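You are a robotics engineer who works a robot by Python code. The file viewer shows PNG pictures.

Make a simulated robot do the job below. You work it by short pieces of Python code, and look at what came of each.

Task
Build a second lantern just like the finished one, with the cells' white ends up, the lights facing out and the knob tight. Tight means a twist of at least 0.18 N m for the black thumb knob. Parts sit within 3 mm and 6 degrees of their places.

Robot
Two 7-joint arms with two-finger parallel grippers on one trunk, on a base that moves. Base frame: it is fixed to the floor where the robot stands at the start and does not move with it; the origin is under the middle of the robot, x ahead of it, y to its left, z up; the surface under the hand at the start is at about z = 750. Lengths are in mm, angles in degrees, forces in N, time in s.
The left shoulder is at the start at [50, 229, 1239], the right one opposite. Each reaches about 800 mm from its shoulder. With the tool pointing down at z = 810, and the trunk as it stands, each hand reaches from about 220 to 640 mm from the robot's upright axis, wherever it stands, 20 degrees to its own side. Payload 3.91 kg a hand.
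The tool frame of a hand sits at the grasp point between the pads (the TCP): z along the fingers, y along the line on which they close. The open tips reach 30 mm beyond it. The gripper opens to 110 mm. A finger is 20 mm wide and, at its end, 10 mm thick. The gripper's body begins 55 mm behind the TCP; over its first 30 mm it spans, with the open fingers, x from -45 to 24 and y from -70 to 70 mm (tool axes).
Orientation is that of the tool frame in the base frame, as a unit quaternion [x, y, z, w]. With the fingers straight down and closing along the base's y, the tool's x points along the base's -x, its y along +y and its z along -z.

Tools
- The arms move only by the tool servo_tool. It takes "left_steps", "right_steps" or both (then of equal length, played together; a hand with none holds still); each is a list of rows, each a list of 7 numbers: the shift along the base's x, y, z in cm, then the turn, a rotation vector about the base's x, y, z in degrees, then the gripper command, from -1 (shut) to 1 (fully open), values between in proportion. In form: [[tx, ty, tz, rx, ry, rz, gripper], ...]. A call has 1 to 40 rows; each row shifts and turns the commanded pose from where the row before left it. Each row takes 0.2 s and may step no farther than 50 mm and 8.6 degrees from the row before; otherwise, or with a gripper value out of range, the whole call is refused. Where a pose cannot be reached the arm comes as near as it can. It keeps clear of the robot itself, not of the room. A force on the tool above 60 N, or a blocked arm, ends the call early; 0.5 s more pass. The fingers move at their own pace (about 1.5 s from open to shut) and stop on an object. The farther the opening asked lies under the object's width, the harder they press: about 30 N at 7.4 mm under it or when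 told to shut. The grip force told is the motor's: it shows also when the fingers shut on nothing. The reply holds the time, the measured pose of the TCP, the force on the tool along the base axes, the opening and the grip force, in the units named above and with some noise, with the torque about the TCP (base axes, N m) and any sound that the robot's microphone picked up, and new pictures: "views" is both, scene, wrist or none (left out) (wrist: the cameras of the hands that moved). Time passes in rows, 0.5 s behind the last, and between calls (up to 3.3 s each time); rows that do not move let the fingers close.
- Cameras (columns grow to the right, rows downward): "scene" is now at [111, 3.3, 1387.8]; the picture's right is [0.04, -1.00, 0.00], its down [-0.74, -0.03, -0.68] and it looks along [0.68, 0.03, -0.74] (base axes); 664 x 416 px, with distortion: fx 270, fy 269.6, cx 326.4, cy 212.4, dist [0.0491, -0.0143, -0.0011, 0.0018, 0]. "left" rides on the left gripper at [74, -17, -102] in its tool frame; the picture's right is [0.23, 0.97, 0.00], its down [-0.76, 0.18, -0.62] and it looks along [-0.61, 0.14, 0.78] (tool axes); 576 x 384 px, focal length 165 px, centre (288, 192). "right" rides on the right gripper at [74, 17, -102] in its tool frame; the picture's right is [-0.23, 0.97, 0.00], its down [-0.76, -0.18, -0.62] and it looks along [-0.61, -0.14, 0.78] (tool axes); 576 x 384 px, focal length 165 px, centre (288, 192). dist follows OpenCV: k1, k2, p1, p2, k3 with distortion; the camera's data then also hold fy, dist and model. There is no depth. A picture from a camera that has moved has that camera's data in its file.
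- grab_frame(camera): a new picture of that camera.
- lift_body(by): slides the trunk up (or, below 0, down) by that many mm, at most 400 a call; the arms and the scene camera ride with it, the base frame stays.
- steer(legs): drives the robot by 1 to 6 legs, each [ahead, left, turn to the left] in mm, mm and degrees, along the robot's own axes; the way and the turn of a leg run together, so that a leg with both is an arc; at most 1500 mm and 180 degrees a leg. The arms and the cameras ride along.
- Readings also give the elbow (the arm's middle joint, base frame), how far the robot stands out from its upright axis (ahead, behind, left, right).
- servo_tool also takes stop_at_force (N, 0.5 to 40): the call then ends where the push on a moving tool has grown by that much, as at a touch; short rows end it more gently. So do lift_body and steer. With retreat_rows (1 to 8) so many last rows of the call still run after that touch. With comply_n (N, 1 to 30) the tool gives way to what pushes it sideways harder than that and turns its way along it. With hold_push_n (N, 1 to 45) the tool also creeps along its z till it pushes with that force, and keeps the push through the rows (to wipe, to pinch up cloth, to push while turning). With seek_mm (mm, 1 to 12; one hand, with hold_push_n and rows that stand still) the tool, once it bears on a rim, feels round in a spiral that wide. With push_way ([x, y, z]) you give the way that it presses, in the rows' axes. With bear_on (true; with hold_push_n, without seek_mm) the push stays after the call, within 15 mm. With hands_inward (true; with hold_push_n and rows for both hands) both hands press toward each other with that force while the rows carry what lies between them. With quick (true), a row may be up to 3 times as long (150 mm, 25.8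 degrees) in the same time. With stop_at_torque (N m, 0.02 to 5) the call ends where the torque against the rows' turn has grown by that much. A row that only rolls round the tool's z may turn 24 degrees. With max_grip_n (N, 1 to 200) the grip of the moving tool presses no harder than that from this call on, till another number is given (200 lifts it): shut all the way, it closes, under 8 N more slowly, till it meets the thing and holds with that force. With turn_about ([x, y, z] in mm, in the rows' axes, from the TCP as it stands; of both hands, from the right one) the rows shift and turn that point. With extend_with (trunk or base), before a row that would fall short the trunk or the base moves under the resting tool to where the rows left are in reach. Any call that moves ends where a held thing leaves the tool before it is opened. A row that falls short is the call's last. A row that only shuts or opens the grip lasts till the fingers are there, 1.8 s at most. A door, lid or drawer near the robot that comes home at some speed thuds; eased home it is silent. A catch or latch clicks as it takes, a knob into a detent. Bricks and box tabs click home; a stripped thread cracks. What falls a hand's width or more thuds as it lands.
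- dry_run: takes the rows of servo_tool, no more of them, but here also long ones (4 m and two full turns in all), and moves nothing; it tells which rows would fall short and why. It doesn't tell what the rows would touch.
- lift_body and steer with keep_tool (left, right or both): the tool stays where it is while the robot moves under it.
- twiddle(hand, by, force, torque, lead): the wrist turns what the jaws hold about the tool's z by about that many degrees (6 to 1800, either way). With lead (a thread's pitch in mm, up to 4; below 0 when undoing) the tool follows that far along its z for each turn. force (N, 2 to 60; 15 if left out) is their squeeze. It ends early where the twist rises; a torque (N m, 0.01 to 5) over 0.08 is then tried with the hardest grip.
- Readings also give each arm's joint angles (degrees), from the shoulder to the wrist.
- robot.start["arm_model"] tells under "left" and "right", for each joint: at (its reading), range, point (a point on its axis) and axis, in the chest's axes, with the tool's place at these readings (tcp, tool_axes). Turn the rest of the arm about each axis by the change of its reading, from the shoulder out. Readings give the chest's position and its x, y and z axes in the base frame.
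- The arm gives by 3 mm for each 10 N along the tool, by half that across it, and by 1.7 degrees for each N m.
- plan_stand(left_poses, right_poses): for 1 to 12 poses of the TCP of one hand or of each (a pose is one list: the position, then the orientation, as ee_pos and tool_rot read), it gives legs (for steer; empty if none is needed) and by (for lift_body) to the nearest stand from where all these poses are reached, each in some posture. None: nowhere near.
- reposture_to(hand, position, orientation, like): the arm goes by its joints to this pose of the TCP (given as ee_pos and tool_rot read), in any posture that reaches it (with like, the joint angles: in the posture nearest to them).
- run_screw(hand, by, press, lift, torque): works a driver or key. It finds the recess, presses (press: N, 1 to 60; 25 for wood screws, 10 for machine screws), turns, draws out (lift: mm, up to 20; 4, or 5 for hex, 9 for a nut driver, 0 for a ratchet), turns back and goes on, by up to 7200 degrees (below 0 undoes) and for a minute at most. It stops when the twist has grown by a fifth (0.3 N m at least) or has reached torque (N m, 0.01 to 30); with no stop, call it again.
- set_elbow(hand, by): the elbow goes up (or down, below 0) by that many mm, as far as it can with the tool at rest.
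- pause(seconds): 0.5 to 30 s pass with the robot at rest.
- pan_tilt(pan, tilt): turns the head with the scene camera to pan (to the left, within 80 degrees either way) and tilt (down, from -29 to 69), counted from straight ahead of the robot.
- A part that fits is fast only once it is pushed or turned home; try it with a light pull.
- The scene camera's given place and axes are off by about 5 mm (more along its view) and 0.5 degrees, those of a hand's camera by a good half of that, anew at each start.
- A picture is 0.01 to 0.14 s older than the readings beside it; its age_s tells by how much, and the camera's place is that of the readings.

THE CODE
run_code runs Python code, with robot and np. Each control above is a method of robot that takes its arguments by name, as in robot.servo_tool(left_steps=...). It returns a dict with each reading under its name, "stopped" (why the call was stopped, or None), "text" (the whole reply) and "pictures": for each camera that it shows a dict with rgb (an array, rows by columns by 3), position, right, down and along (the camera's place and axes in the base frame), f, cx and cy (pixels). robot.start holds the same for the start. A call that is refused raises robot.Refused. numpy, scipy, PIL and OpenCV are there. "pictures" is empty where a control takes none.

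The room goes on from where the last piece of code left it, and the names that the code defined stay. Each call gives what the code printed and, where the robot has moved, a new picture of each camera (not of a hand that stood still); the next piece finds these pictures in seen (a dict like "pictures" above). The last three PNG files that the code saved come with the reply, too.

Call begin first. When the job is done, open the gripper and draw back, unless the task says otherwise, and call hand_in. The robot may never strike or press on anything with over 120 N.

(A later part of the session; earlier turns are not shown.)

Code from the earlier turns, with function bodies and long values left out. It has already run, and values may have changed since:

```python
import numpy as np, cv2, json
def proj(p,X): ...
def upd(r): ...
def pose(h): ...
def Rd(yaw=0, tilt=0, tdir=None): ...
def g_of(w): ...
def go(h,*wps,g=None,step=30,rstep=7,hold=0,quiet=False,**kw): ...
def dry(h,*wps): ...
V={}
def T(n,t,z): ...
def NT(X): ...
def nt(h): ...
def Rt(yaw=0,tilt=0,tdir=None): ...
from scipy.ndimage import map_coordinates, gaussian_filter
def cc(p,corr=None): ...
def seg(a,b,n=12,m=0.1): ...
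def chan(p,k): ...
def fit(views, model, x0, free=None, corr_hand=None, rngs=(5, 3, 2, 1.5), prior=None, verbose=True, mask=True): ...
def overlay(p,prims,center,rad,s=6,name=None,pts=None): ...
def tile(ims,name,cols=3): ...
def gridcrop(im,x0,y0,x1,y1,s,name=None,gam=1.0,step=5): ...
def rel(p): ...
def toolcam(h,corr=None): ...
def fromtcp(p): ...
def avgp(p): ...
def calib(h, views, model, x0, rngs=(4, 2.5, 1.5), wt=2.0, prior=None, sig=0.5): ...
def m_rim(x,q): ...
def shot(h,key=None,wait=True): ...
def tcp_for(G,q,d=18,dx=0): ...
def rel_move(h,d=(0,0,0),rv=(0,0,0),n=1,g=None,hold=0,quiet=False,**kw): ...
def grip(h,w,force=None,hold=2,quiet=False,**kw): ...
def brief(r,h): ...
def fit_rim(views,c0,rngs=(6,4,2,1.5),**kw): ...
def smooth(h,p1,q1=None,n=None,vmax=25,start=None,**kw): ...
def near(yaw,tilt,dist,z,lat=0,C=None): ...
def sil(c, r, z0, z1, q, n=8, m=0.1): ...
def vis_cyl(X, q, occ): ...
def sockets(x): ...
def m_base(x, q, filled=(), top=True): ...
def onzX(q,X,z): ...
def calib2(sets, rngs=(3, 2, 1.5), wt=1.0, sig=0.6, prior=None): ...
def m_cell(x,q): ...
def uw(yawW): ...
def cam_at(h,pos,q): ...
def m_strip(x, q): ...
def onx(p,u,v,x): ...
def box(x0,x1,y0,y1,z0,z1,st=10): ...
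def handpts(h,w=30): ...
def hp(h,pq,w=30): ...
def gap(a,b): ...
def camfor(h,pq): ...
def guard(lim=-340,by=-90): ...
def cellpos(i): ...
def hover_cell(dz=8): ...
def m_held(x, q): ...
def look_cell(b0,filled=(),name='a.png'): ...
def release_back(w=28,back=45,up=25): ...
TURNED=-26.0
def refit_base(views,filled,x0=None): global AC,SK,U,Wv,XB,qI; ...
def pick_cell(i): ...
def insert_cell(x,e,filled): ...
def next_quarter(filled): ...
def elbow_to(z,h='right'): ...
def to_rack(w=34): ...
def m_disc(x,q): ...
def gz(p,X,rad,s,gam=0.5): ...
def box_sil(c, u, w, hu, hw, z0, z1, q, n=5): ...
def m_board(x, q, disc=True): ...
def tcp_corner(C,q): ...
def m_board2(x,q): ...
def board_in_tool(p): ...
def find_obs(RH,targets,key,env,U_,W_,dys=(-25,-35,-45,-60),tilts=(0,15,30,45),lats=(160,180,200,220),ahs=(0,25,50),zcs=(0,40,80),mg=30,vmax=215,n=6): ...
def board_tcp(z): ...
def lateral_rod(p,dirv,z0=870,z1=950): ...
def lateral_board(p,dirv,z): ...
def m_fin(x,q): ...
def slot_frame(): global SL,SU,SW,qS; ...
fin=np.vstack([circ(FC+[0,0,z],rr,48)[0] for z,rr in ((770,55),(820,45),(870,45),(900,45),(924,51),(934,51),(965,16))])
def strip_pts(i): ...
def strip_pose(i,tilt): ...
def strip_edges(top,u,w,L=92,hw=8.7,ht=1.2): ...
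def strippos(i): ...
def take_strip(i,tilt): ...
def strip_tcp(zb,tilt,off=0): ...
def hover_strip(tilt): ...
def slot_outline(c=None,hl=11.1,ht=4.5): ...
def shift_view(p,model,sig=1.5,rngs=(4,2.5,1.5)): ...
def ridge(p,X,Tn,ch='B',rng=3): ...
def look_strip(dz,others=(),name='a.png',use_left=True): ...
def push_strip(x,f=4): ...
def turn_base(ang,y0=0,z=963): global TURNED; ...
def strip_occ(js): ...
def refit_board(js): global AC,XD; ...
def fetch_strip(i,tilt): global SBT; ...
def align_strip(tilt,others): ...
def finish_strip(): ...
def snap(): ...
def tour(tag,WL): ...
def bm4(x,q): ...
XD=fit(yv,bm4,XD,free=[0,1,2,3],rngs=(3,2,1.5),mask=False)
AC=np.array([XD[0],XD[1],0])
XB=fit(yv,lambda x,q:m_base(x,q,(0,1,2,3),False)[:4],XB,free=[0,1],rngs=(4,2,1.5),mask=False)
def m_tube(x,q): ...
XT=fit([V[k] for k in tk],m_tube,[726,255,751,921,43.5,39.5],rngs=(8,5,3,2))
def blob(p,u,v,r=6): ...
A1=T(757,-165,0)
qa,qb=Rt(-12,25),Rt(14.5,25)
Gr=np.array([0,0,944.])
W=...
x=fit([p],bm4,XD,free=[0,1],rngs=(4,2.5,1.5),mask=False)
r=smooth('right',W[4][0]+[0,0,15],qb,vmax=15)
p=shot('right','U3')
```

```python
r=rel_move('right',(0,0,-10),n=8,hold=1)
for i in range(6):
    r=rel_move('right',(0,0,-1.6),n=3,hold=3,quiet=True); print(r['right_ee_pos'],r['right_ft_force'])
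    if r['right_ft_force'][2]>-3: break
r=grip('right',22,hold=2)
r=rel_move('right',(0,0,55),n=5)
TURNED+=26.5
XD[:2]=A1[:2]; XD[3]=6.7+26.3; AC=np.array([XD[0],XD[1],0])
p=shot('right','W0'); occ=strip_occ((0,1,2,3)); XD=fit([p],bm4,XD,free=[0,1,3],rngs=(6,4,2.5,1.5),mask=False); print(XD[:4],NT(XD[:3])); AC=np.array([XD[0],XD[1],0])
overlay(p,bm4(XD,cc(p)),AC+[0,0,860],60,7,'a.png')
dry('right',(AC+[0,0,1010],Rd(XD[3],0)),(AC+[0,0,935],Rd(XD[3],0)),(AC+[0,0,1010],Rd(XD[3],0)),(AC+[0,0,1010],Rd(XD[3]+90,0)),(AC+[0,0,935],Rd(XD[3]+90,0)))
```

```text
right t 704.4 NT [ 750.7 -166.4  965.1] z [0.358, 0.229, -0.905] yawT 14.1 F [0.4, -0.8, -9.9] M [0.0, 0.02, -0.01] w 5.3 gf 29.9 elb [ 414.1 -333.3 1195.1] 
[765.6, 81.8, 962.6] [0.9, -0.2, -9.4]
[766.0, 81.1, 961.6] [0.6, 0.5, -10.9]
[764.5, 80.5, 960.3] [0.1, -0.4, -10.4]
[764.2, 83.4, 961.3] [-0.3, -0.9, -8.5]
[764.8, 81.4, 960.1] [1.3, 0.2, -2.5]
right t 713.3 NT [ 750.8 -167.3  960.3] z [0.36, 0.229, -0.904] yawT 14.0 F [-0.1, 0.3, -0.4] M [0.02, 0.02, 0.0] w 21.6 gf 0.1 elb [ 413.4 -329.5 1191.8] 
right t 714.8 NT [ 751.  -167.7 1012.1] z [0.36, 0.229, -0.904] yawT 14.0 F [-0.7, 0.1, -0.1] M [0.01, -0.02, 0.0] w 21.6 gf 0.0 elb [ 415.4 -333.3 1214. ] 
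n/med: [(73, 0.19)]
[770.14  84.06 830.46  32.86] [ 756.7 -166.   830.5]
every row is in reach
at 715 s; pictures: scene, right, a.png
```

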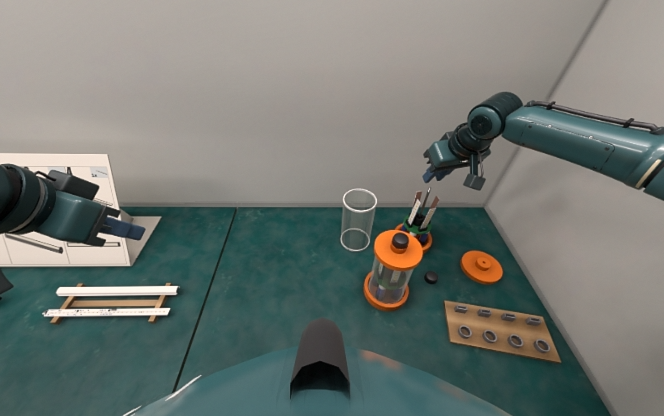

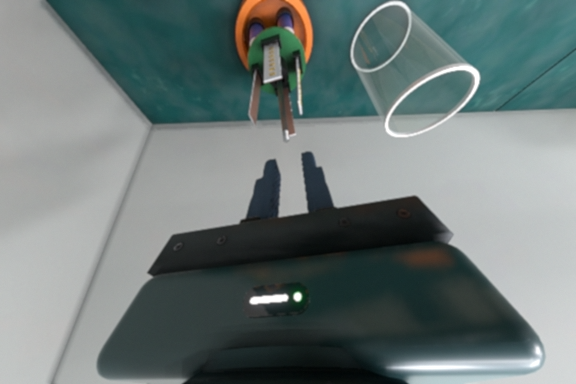

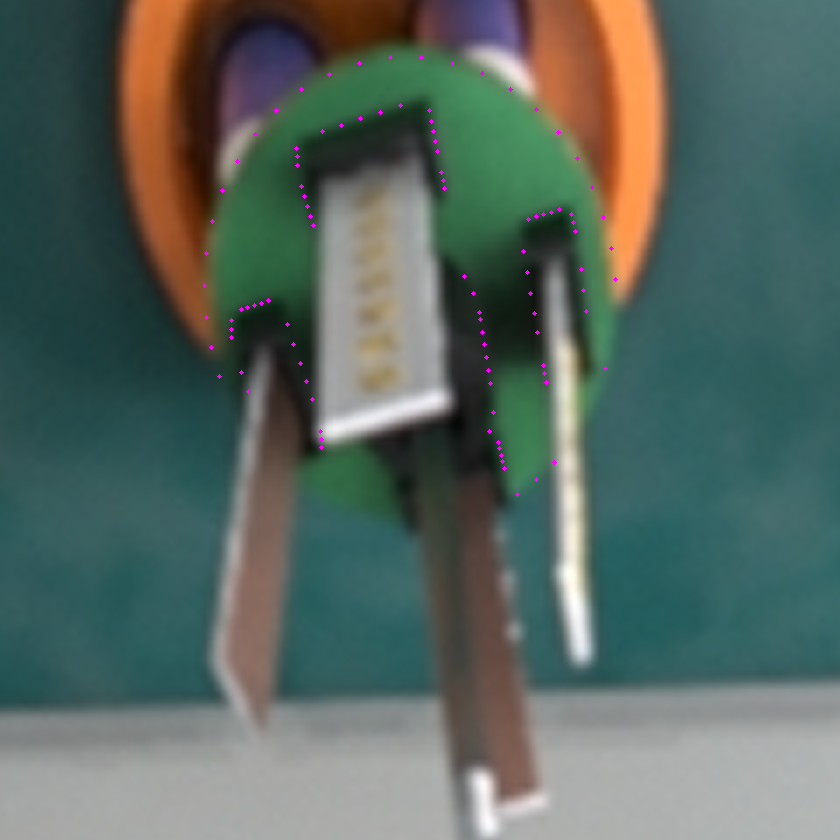

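```python
r=upd(robot.lift_body(by=-80,keep_tool='right')); print(r['stopped'],NT(r['chest position'])); nt('right')
def leans(p,js,show=None):
    q,d=shift_view(p,lambda q:bm4(XD,q)); cq=cc(q); im=chan(p,'mn'); out={}; pr=[]
    for j in js:
        u,w=uw(XD[3]+90*j); rs=np.arange(-11,11.01,0.1); sc=[]
        for r_ in rs:
            X=seg(AC+u*(27+r_)-w*6+[0,0,919.8],AC+u*(27+r_)+w*6+[0,0,919.8],9,0)[0]; uv=proj(cq,X)
            sc.append(map_coordinates(im,[uv[:,1],uv[:,0]],order=3).mean())
        out[j]=round(float(rs[int(np.argmax(sc))]),1); r_=out[j]
        pr.append(seg(AC+u*(27+r_)-w*8+[0,0,919.8],AC+u*(27+r_)+w*8+[0,0,919.8],3,0)[0])
    if show is not None: show.append(overlay(q,pr,AC+[0,0,885],45,8))
    return out,d
def top_view(rel_yaw,z=1015,back=25):
    u,w=uw(XD[3]+rel_yaw); r=go('right',(AC+[0,0,z]-u*back,Rd(XD[3]+rel_yaw,0)),g=g_of(70),hold=1); assert not r['stopped']; guard(-345,-40)
    return shot('right')
ims=[]
pA=top_view(0,back=0); print(leans(pA,(0,1,2,3),ims))
pB=top_view(90,back=0); print(leans(pB,(0,1,2,3),ims)); nt('right')
tile(ims,'a.png',2)
```

```text
None [ 128.5   95.1 1158.6]
right NT tcp [ 751.5 -166.1 1012.9] elbow [ 412.1 -337.1 1168.3] J [92.3, 44.6, -88.7, 78.5, 82.0, -69.6, 21.3]
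right t 718.7 NT [ 756.3 -167.8 1015.2] z [-0.005, 0.003, -1.0] yawT 14.6 F [0.9, 0.6, 0.1] M [-0.01, -0.02, 0.05] w 69.7 gf 0.0 elb [ 466.9 -247.7 1181.2] 
({0: 7.9, 1: -7.2, 2: 7.4, 3: 7.2}, array([-0.62, -0.42,  0.87]))
right t 722.3 NT [ 756.6 -165.7 1014.3] z [0.0, -0.0, -1.0] yawT 104.3 F [-0.1, 0.8, 0.4] M [0.01, 0.0, 0.02] w 69.7 gf 0.0 elb [ 468.2 -245.  1182.7] 
({0: 7.4, 1: -7.7, 2: 8.1, 3: 7.5}, array([ 0.58,  0.26, -0.  ]))
right NT tcp [ 756.6 -165.6 1014.2] elbow [ 466.4 -245.4 1180.9] J [95.4, 24.5, -91.4, 43.4, 92.8, -94.2, -85.2]
at 723 s; pictures: scene, right, left, a.png
```

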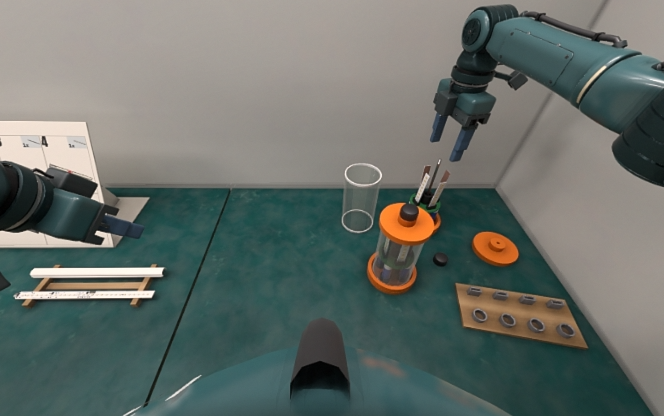

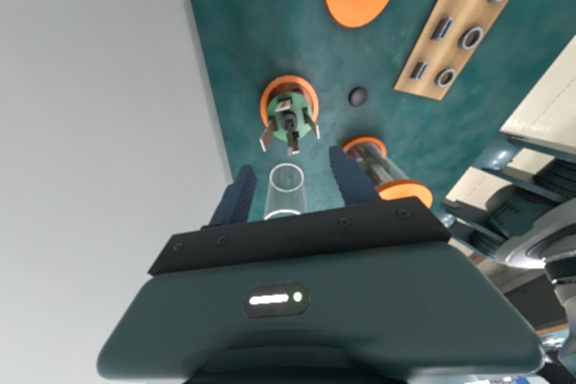

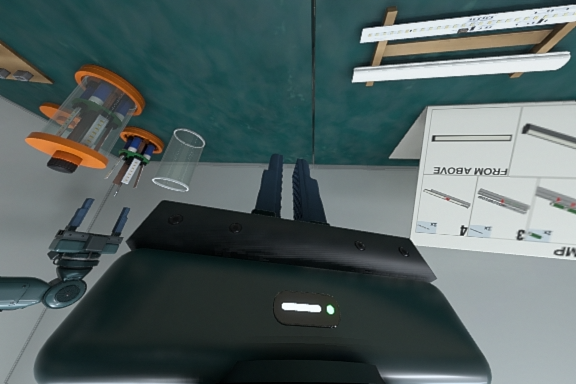

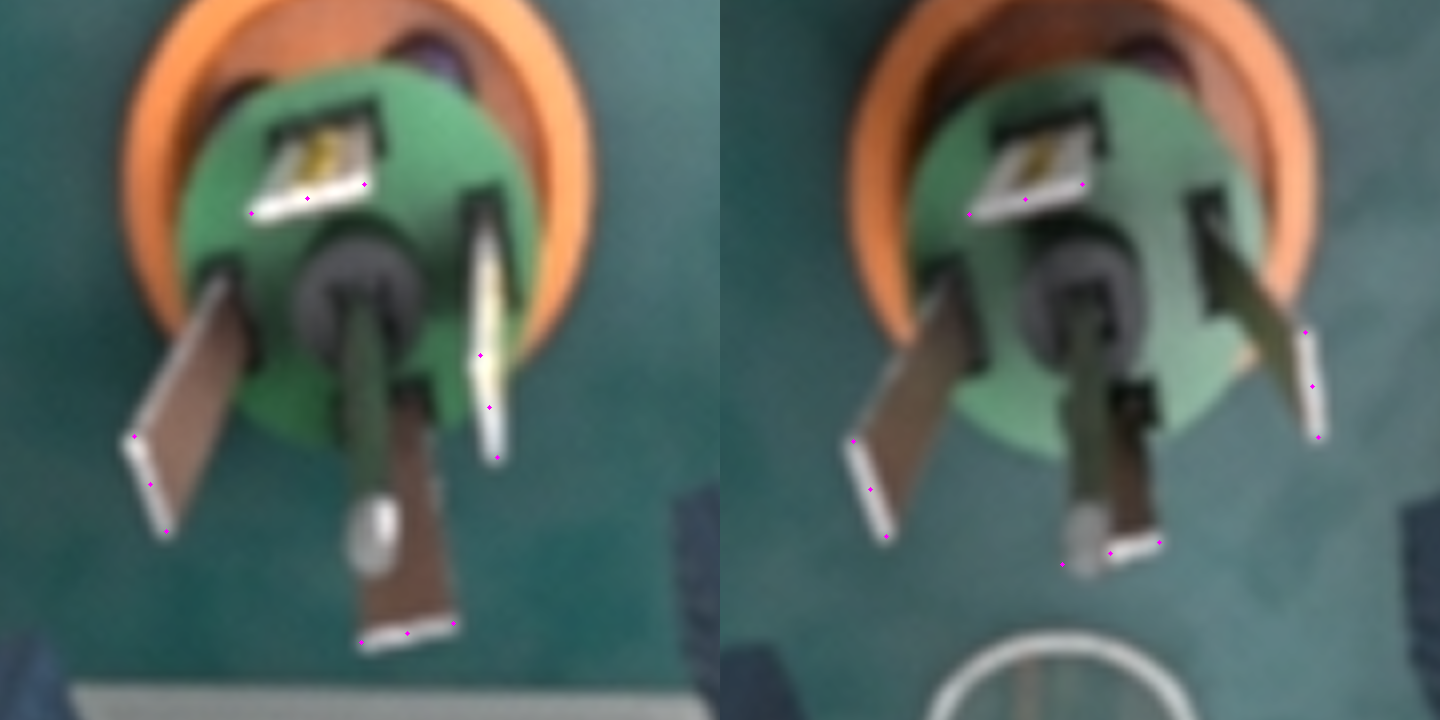

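```python
q90=Rd(XD[3]+90,0); q00=Rd(XD[3],0)
def centre_err(p):
    q,d=shift_view(p,lambda q:bm4(XD,q),sig=3); return AC+d*[1,1,0]-p['tp']*[1,1,0]
r=go('right',(AC+[0,0,970],q90),g=g_of(86),step=15,hold=2)
r=go('right',(AC+[0,0,942],q90),step=6,hold=1,stop_at_force=2); assert not r['stopped']
ims=[]
p=shot('right'); print(leans(p,(0,2),ims))
for w in (66,61,57):
    r=grip('right',w,hold=2,quiet=True); p=shot('right',wait=False); print(r['right_grip_width'],r['right_grasp_force'],leans(p,(0,2),ims))
tile(ims,'a.png',2)
```

```text
right t 723.8 NT [ 756.2 -165.4  971. ] z [-0.002, 0.001, -1.0] yawT 104.0 F [-0.1, 0.5, 0.3] M [-0.03, -0.01, 0.0] w 85.9 gf 0.1 elb [ 467.8 -246.3 1157.8] 
right t 725.4 NT [ 757.2 -165.6  942.6] z [-0.002, 0.001, -1.0] yawT 104.7 F [-0.9, 0.0, 0.7] M [0.02, 0.0, -0.01] w 85.9 gf 0.0 elb [ 466.8 -245.1 1144.8] 
({0: 7.1, 2: 8.0}, array([1.42, 0.43, 1.25]))
65.6 0.0 ({0: 3.4, 2: 5.0}, array([1.73, 1.4 , 0.66]))
60.8 0.0 ({0: 0.9, 2: -1.8}, array([1.77, 1.49, 0.62]))
56.7 0.1 ({0: -2.9, 2: -1.8}, array([1.58, 1.59, 0.03]))
at 729 s; pictures: scene, right, a.png
```

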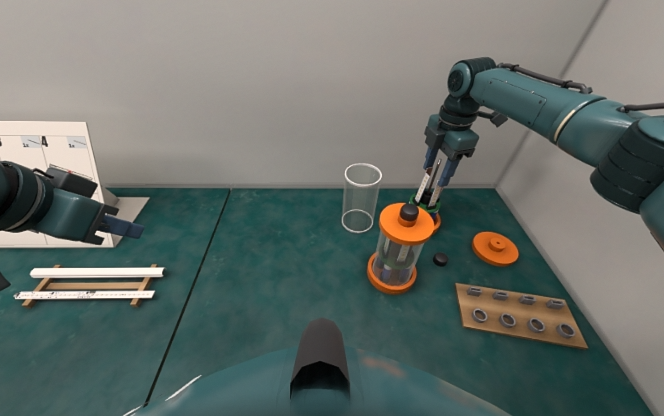

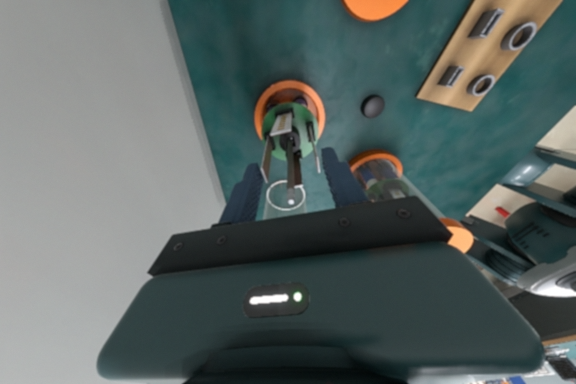

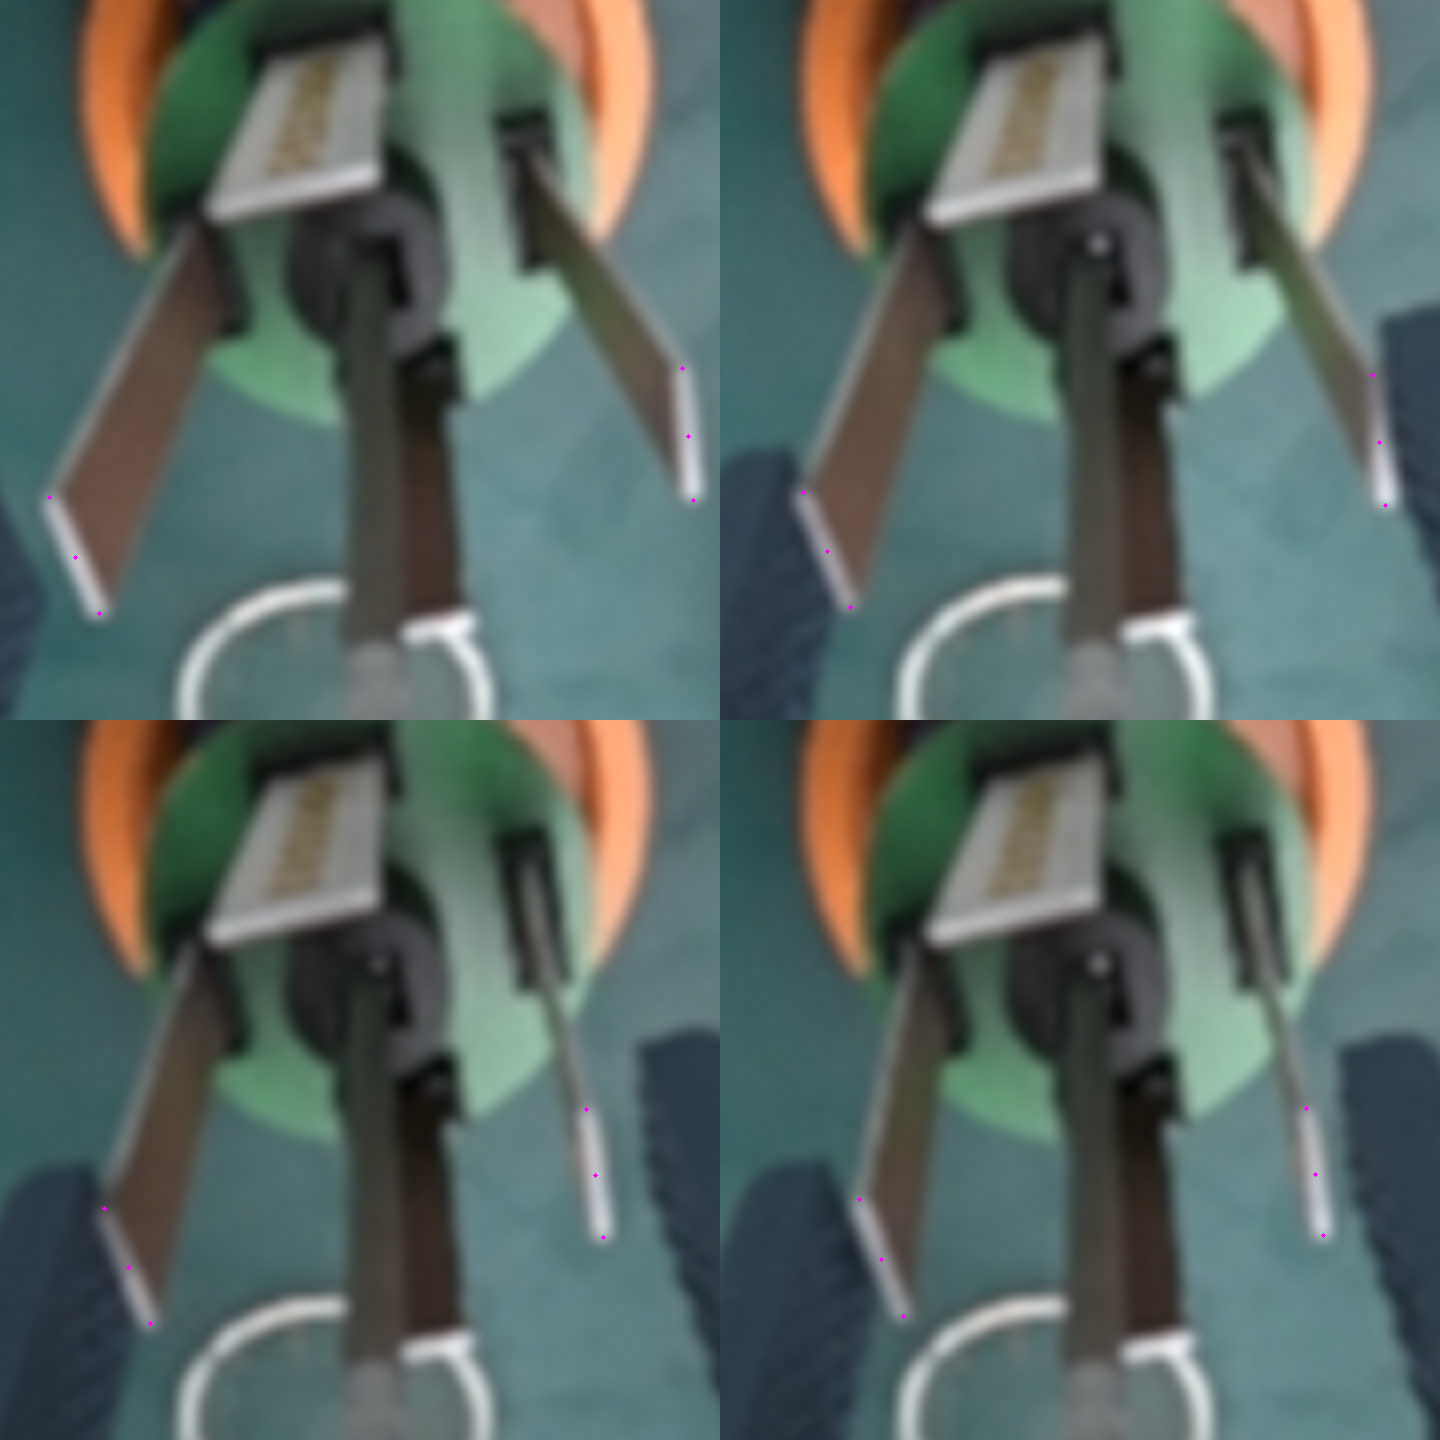

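```python
r=grip('right',80,hold=1,quiet=True)
r=rel_move('right',(0,0,65),n=6,quiet=True)
r=go('right',(AC+[0,0,1008],q00),g=g_of(12),hold=2)
p=shot('right'); print(leans(p,(0,1,2,3)),centre_err(p))
r=go('right',(AC+[0,0,940],q00),step=5,hold=1,stop_at_force=2); assert not r['stopped']
ims=[]
p=shot('right'); print(leans(p,(1,3),ims))
for w in (20,24,27.5):
    r=grip('right',w,hold=2,quiet=True); p=shot('right',wait=False); l_=leans(p,(1,3),ims); print(r['right_grip_width'],r['right_grasp_force'],l_)
tile(ims,'a.png',2)
```

```text
right t 735.0 NT [ 754.5 -166.3 1005.6] z [0.0, -0.008, -1.0] yawT 14.0 F [0.2, 0.5, 0.0] M [0.01, 0.0, 0.0] w 12.6 gf 0.1 elb [ 468.5 -244.9 1174.1] 
({0: -2.4, 1: -7.2, 2: -2.3, 3: 7.2}, array([-0.24,  0.97,  0.14])) [1.77 2.03 0.  ]
right t 738.9 NT [ 758.1 -167.1  940.4] z [-0.005, 0.003, -1.0] yawT 14.2 F [0.9, -0.5, 0.2] M [0.02, -0.01, 0.0] w 12.6 gf 0.1 elb [ 468.  -242.9 1146.4] 
({1: -7.2, 3: 7.7}, array([-0.22,  0.53,  0.3 ]))
20.6 0.1 ({1: -5.5, 3: 7.7}, array([-0.2 ,  0.54,  0.22]))
23.8 0.1 ({1: -4.3, 3: 7.6}, array([-0.29,  0.52,  0.51]))
27.4 0.1 ({1: 0.3, 3: 7.5}, array([-0.41,  0.47,  0.98]))
at 742 s; pictures: scene, right, a.png
```

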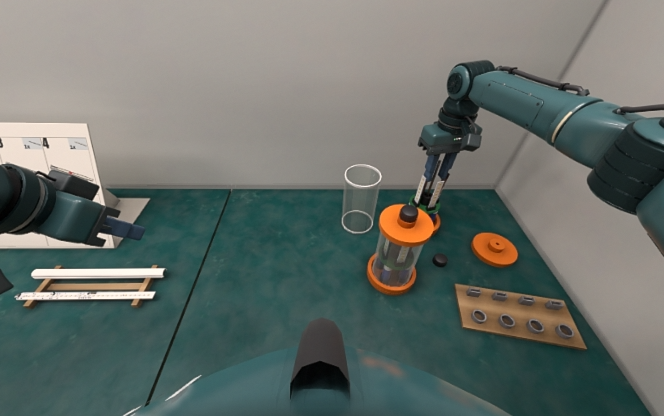

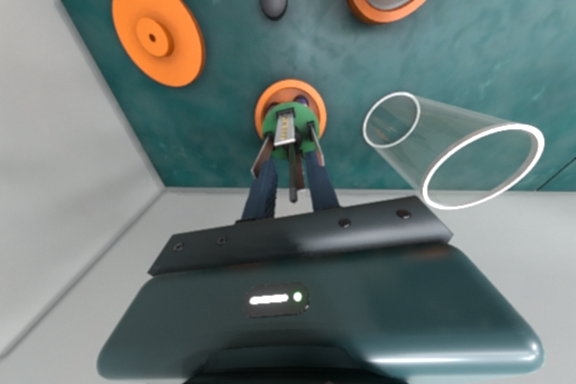

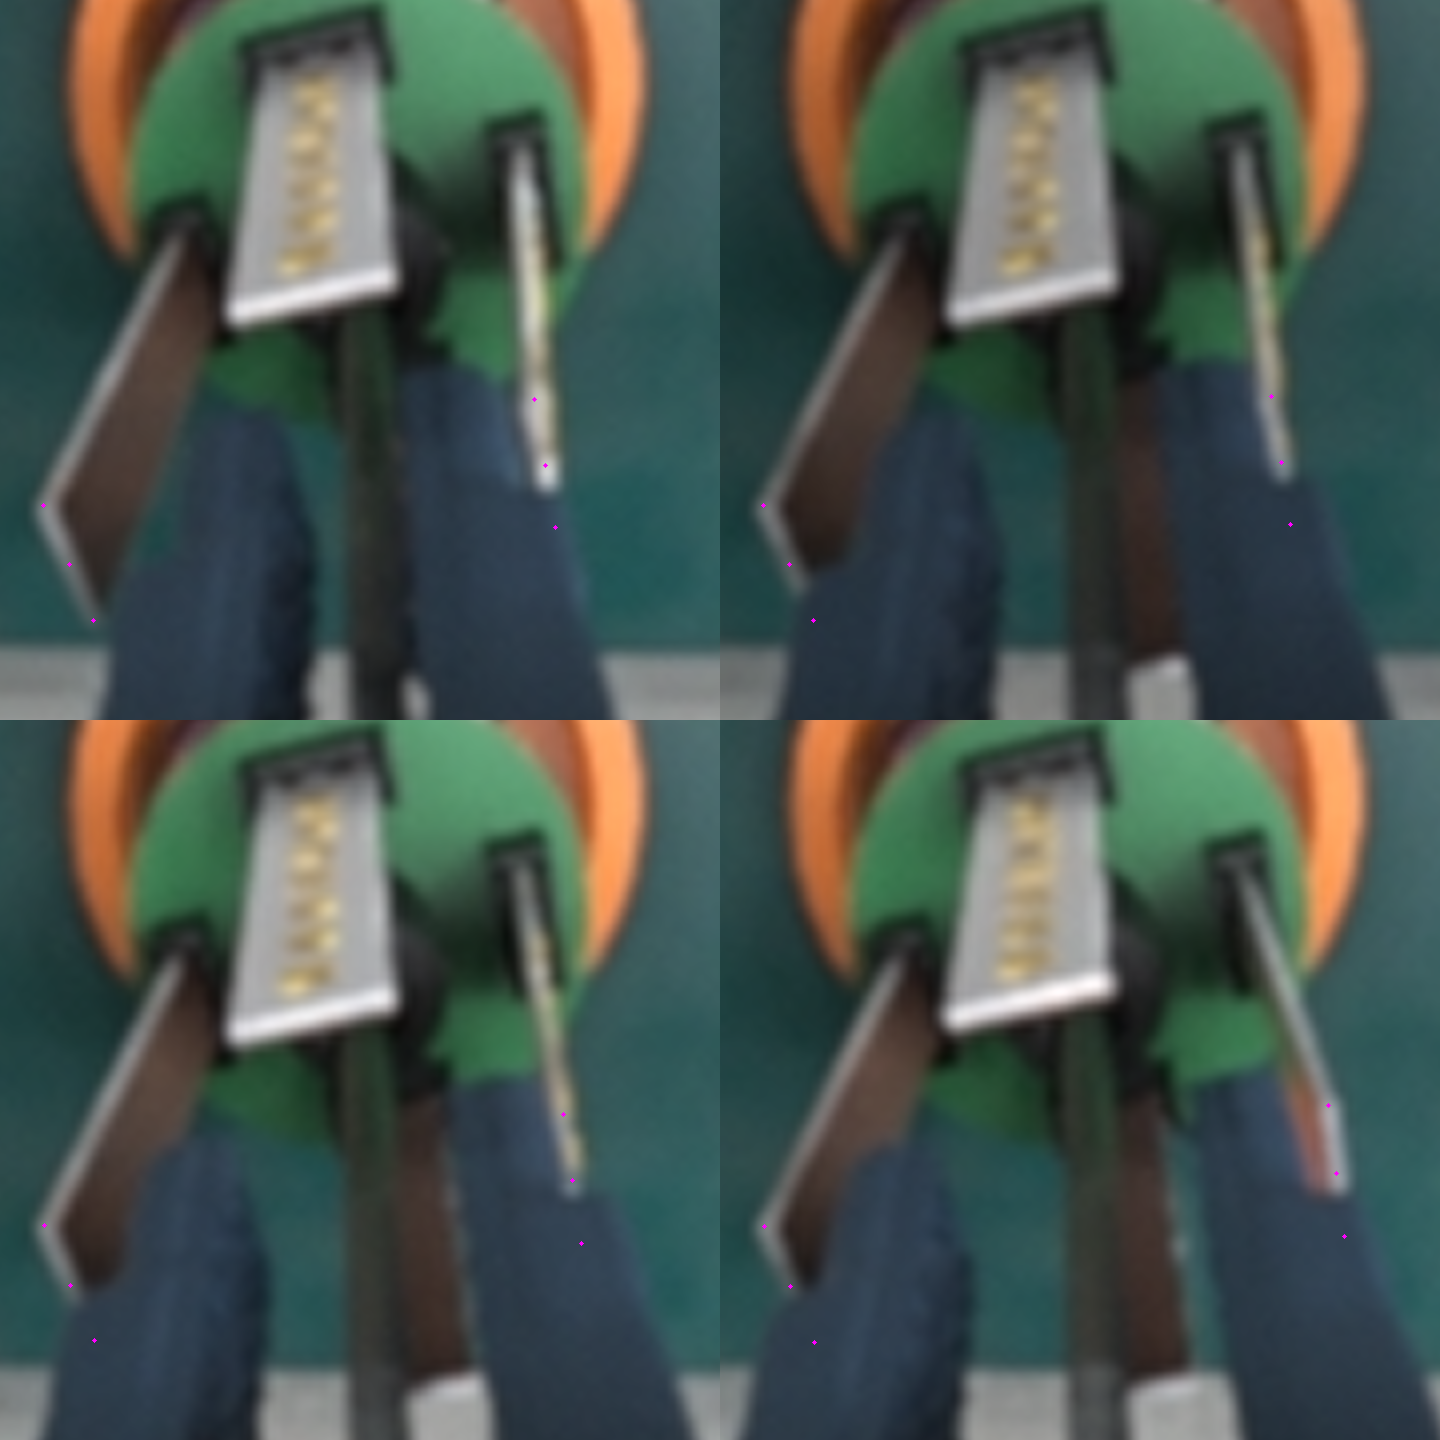

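```python
import inspect
print(pose('right'), pose('left'))
print(AC, XD, XB, XT)
```

```text
(array([771.8,  83.3, 940.5]), Rotation.from_matrix(array([[-0.84, -0.54, -0.  ],
                            [-0.54,  0.84,  0.  ],
                            [ 0.  ,  0.  , -1.  ]]))) (array([ 345.4,  531.3, 1021. ]), Rotation.from_matrix(array([[-0.87,  0.01,  0.5 ],
                            [ 0.01,  1.  , -0.  ],
                            [-0.5 ,  0.  , -0.87]])))
[770.14  84.06   0.  ] [770.14  84.06 830.46  32.86  38.02  12.53  26.04  26.92  11.12   4.49  11.17   2.89] [451.38 347.27  52.6  773.52  55.23  46.67 750.97  54.64  28.04 777.17  11.83   2.71] [719.03 247.28 751.91 917.74  44.39  40.73]
at 742 s; pictures: none, as the robot has not moved
```

```python
r=grip('right',18,hold=3)
p0,q0=pose('right')
r=go('right',([p0[0],p0[1],1010],q00),step=12,hold=1)
ims=[]
p=top_view(0,back=0); print('0:',leans(p,[0,1,2,3],ims), centre_err(p))
p=top_view(90,back=0); print('90:',leans(p,[0,1,2,3],ims), centre_err(p))
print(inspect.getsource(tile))
tile(ims)
```

```text
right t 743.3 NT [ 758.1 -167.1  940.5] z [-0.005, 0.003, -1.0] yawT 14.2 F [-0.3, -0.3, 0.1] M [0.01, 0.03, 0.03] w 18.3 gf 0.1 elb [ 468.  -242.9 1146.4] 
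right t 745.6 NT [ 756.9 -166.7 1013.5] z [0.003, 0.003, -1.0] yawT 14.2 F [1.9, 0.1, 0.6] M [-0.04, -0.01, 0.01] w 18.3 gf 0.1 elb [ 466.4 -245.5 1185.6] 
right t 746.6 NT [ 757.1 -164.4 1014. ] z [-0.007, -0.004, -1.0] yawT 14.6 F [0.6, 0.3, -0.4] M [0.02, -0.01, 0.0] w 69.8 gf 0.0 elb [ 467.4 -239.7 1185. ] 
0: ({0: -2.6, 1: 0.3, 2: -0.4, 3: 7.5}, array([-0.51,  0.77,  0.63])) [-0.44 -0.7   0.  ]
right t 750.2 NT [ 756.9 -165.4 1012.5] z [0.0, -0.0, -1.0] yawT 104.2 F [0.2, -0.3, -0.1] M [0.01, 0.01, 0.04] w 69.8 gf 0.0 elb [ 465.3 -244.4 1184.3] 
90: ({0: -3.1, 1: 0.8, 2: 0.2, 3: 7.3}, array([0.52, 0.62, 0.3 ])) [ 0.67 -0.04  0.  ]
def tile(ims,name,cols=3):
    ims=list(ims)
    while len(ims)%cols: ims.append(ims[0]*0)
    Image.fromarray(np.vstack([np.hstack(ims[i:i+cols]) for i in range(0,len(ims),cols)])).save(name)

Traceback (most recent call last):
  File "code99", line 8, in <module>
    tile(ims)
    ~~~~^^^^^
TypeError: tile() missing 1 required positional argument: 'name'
at 751 s; pictures: scene, right
```

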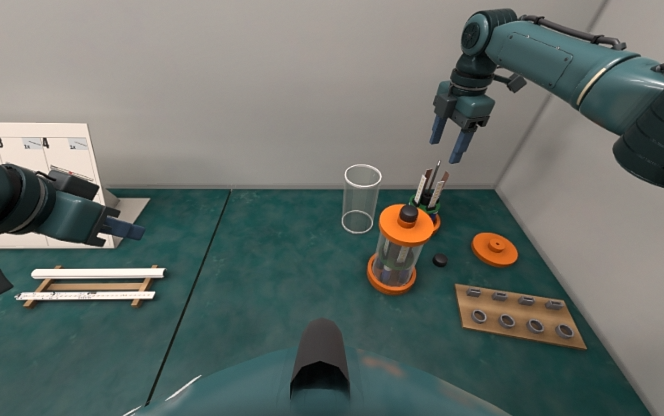

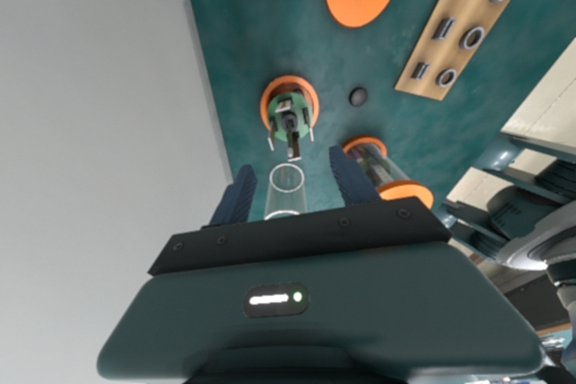

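```python
u,w=uw(XD[3])
r=go('right',(AC+w*6+[0,0,1010],q00),g=g_of(96),hold=2)
p=shot('right'); e=centre_err(p); print('err',e, e@w, e@u)
r=go('right',(AC+w*6+[0,0,942],q00),step=12,hold=2)
p=shot('right'); e=centre_err(p); print('err',e, e@w, e@u)
ims=[]
print(leans(p,[0,1,2,3],ims))
tile(ims,'a.png',1)
```

```text
right t 753.9 NT [ 757.  -162.1 1011.3] z [0.003, -0.003, -1.0] yawT 14.2 F [-0.1, 0.0, 0.2] M [-0.01, 0.02, -0.03] w 95.7 gf 0.1 elb [ 466.5 -245.  1180.3] 
err [ 0.86 -3.16  0.  ] -3.119709534620466 -0.9934893198737073
right t 756.0 NT [ 752.9 -160.2  941. ] z [0.001, -0.002, -1.0] yawT 14.3 F [-0.3, -0.4, 0.2] M [-0.02, 0.03, 0.01] w 95.7 gf 0.1 elb [ 468.8 -250.2 1147.8] 
err [ 3.79 -3.55  0.  ] -5.039804197347763 1.2508351135584932
({0: 11.0, 1: 0.1, 2: -0.4, 3: 6.8}, array([-1.38,  0.53,  1.8 ]))
at 757 s; pictures: scene, right, a.png
```

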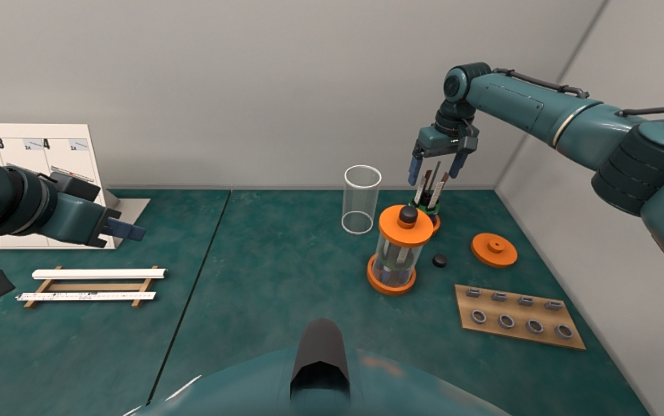

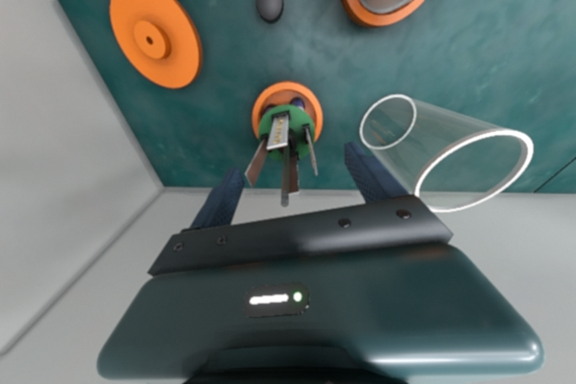

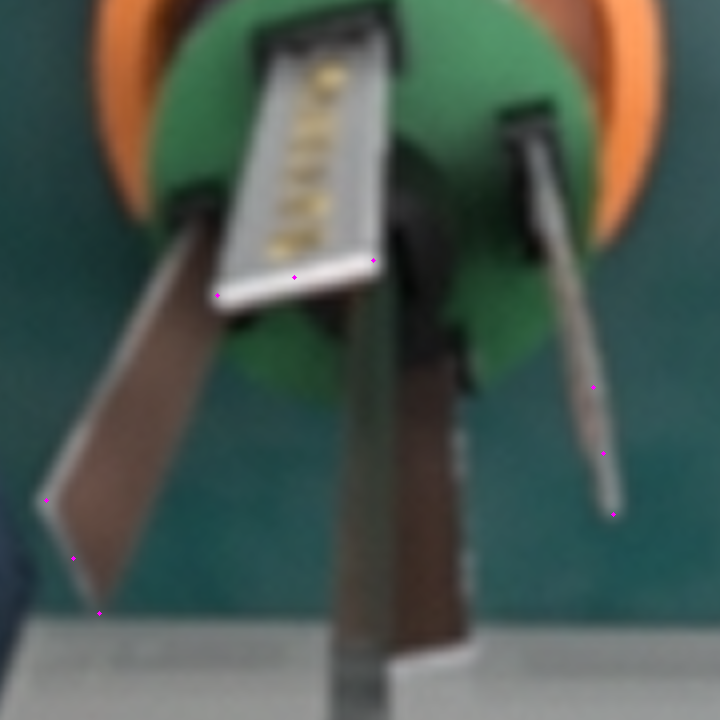

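```python
ims=[]
for wd in [84,78,74]:
    r=grip('right',wd,hold=3)
    p=shot('right'); L,d=leans(p,[1,2,3],ims); print(wd,L,centre_err(p)@w)
    if L[3]<2: break
tile(ims,'a.png',3)
```

```text
right t 757.7 NT [ 754.3 -160.3  941.5] z [0.001, -0.002, -1.0] yawT 14.3 F [-1.4, -0.3, 0.5] M [-0.01, -0.02, 0.0] w 84.0 gf 0.0 elb [ 466.  -249.4 1147.9] 
84 {1: 0.1, 2: -0.6, 3: 6.8} -5.116659966017272
right t 759.4 NT [ 754.3 -160.3  941.5] z [0.001, -0.002, -1.0] yawT 14.3 F [0.9, 0.5, 0.2] M [0.02, 0.01, -0.03] w 78.0 gf 0.1 elb [ 466.  -249.4 1147.9] 
78 {1: 0.2, 2: -0.8, 3: 4.3} -5.1539299673850065
right t 760.9 NT [ 754.3 -160.3  941.5] z [0.001, -0.002, -1.0] yawT 14.3 F [-0.1, -0.1, -0.1] M [0.0, -0.02, -0.03] w 73.6 gf 0.1 elb [ 466.  -249.4 1147.9] 
74 {1: 0.2, 2: -0.9, 3: -2.3} -5.1356871990038435
at 761 s; pictures: scene, right
```

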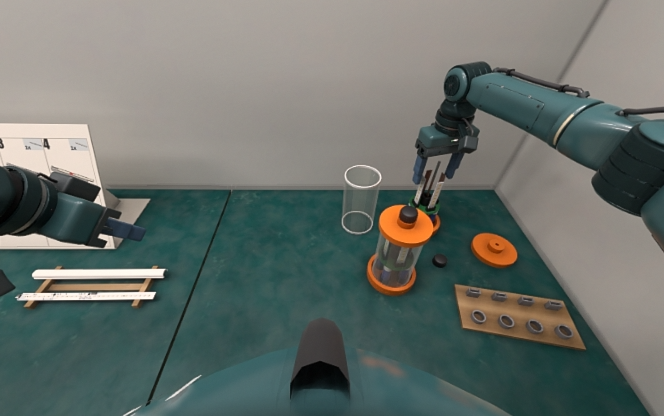

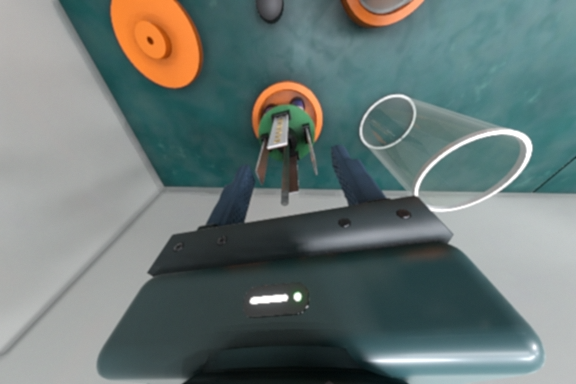

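```python
r=grip('right',100,hold=3)
p0,q0=pose('right')
r=go('right',([p0[0],p0[1],1012],q00),step=14,hold=1)
ims=[]
p=top_view(0,back=0); print('0:',leans(p,[0,1,2,3],ims), centre_err(p)); V['tb0']=p
tile(ims,'a.png',1)
```

```text
right t 762.9 NT [ 754.3 -160.3  941.5] z [0.001, -0.002, -1.0] yawT 14.3 F [-0.1, -0.3, 0.1] M [0.0, -0.02, 0.01] w 99.8 gf 0.1 elb [ 466.  -249.4 1147.9] 
right t 764.4 NT [ 751.4 -160.6 1010.8] z [0.002, 0.007, -1.0] yawT 14.4 F [-0.3, 0.7, 0.1] M [0.0, -0.02, 0.02] w 99.8 gf 0.1 elb [ 464.3 -252.  1181.5] 
right t 765.1 NT [ 758.  -165.8 1015.5] z [0.004, -0.001, -1.0] yawT 14.3 F [-0.3, 0.3, -0.3] M [-0.01, 0.01, 0.0] w 69.7 gf 0.1 elb [ 467.4 -240.6 1181.7] 
0: ({0: -2.9, 1: 0.3, 2: -0.5, 3: -2.1}, array([-0.71,  0.02,  0.59])) [-1.95 -0.55  0.  ]
at 766 s; pictures: scene, right, a.png
```

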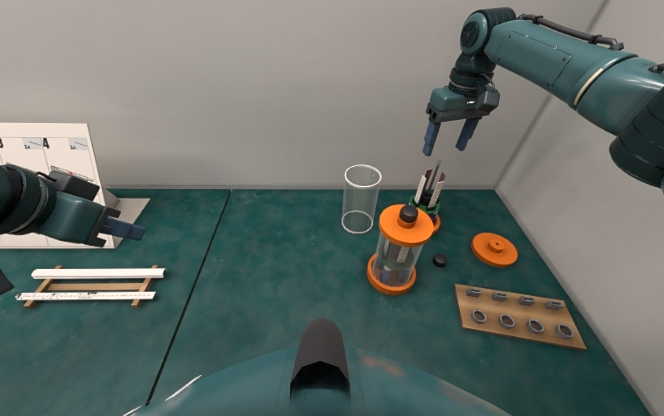

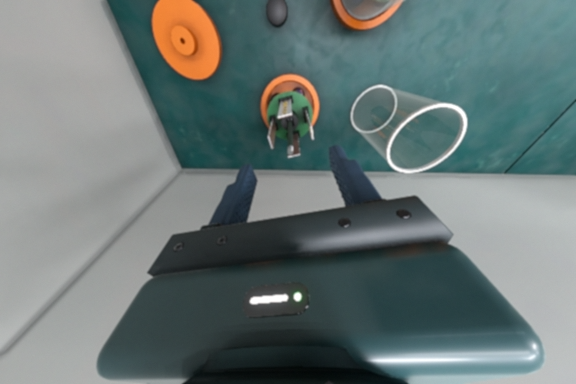

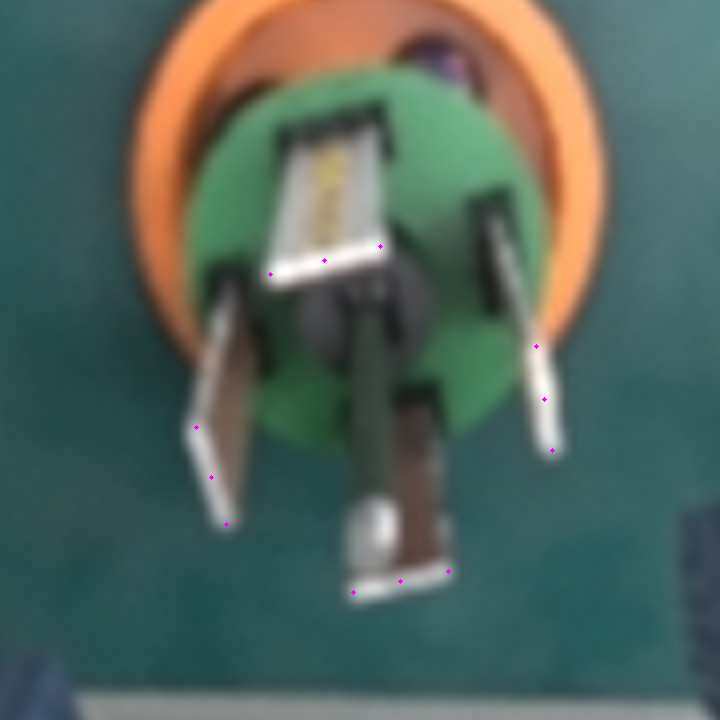

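```python
x=fit([V['tb0']],m_tube,XT,free=[0,1]); print(x)
TC=np.array([x[0],x[1],0])
for yaw in [14,0,-10,-20,-30]:
    print(yaw,[round(gap(fin,hp('right',(TC+[0,0,z],Rt(yaw,0)),110))) for z in (912,960)],[round(gap(fin,hp('right',(AC+[0,0,z],Rt(yaw,0)),110))) for z in (922,960)])
dry('right',(TC+[0,0,1015],Rt(-10,0)),(TC+[0,0,912],Rt(-10,0)),(TC+[0,0,1135],Rt(-10,0)),(AC+[0,0,1135],Rt(-10,0)),(AC+[0,0,922],Rt(-10,0)))
```

```text
n/med: [(85, 0.24)]
[719.09 246.49 751.91 917.74  44.39  40.73]
14 [70, 103] [94, 96]
0 [75, 109] [85, 111]
-10 [82, 99] [83, 108]
-20 [80, 88] [85, 110]
-30 [73, 77] [87, 113]
right hand would fall short: row 4, 5 (row 4: the arm is stretched; short by 38.0 mm and 0.0 degrees; another posture of the arm reaches the last pose; with extend_with the robot looks for a place from which the rows are in reach)
at 766 s; pictures: scene
```

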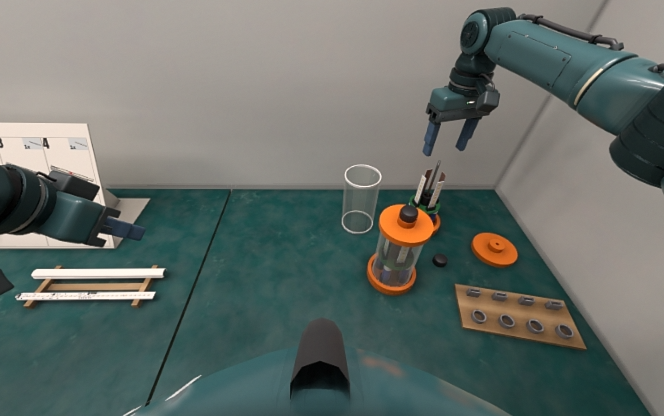

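```python
r=upd(robot.lift_body(by=70)); brief(r,'right'); print(r['text'][:1500])
dry('right',(TC+[0,0,1015],Rt(0,0)),(TC+[0,0,912],Rt(0,0)),(TC+[0,0,1135],Rt(0,0)),(AC+[0,0,1135],Rt(0,0)),(AC+[0,0,922],Rt(0,0)))
```

```text
right t 767.0 NT [ 757.9 -164.8 1084.2] z [0.004, -0.001, -1.0] yawT 14.3 F [0.9, 0.2, -0.1] M [0.01, -0.01, 0.0] w 69.7 gf 0.0 elb [ 466.6 -242.2 1255.6] 
time_s: 767.0
left_ee_pos: [345.8, 530.3, 1090.3]
left_tool_rot: [0.007, 0.966, 0.001, 0.259]
left_ft_force: [-0.2, 0.1, -0.3]
left_moment: [0.01, -0.02, 0.0]
left_grip_width: 11.6
left_grasp_force: 0.1
left_joint angles: [62.9, 90.6, -56.3, 139.0, 79.6, -68.2, 31.7]
left_elbow: [-18.7, 664.1, 1231.4]
right_ee_pos: [770.9, 85.6, 1084.2]
right_tool_rot: [-0.283, 0.959, -0.001, 0.002]
right_ft_force: [0.9, 0.2, -0.1]
right_moment: [0.01, -0.01, 0.0]
right_grip_width: 69.7
right_grasp_force: 0.0
right_joint angles: [95.2, 24.2, -91.5, 43.0, 92.5, -93.8, 4.5]
right_elbow: [519.5, -80.7, 1255.6]
trunk travel left (down, up): [-448.0, 55.0]
robot x, y, heading: [89.6, 132.9, 18.6]
stands out: [678.0, 295.0, 602.0, 395.0]
chest position: [90.4, 131.5, 1227.2]
chest axes: [[0.9476, 0.3195, -0.0002], [-0.3195, 0.9476, 0.0], [0.0002, 0.0001, 1.0]]
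head pan, tilt: [0.1, 45.0]
stops so far: 2
every row is in reach
at 767 s; pictures: scene, right, left
```

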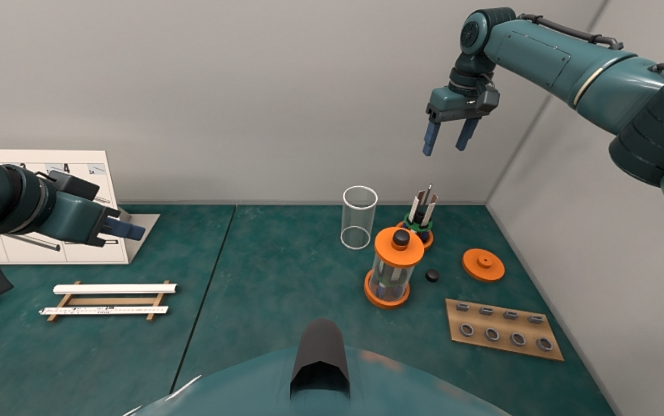

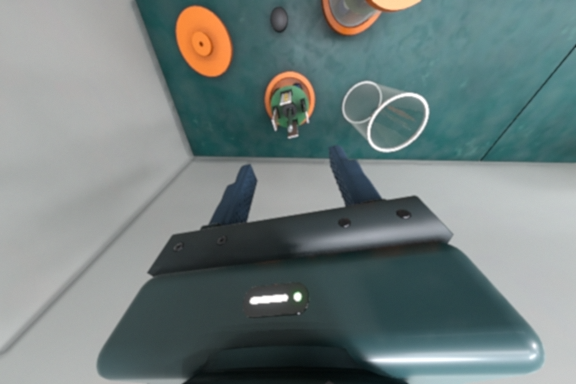

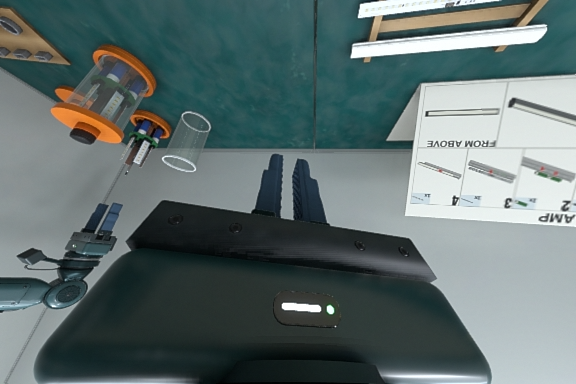

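```python
QT=Rt(0,0)
r=go('right',(TC+[0,0,1075],QT),g=1,hold=1); 
r=go('right',(TC+[0,0,975],QT),step=20,hold=2)
p=shot('right','tb1')
x=fit([p],m_tube,XT,free=[0,1,2,3]); print(x)
x2=fit([p],m_tube,np.r_[x[:2],XT[2:]],free=[0,1]); print(x2, p['tp'])
overlay(p,m_tube(x,cc(p)),TC+[0,0,870],110,4,'a.png');
```

```text
right t 768.8 NT [ 759.6    3.5 1076.6] z [-0.004, 0.001, -1.0] yawT -0.1 F [0.1, -0.5, 1.0] M [0.0, -0.01, -0.03] w 109.7 gf 0.1 elb [ 488.6 -123.4 1250.5] 
right t 770.5 NT [760.8   6.3 974.8] z [-0.004, 0.001, -1.0] yawT -0.1 F [-0.1, 0.0, -0.6] M [-0.02, -0.01, -0.01] w 109.7 gf 0.0 elb [ 482.6 -112.3 1195.4] 
n/med: [(93, 0.16)]
[719.47 246.39 748.36 918.12  44.39  40.73]
n/med: [(93, 0.38)]
[719.4  246.43 751.91 917.74  44.39  40.73] [719.2 248.4 974.7]
at 771 s; pictures: scene, right, a.png
```

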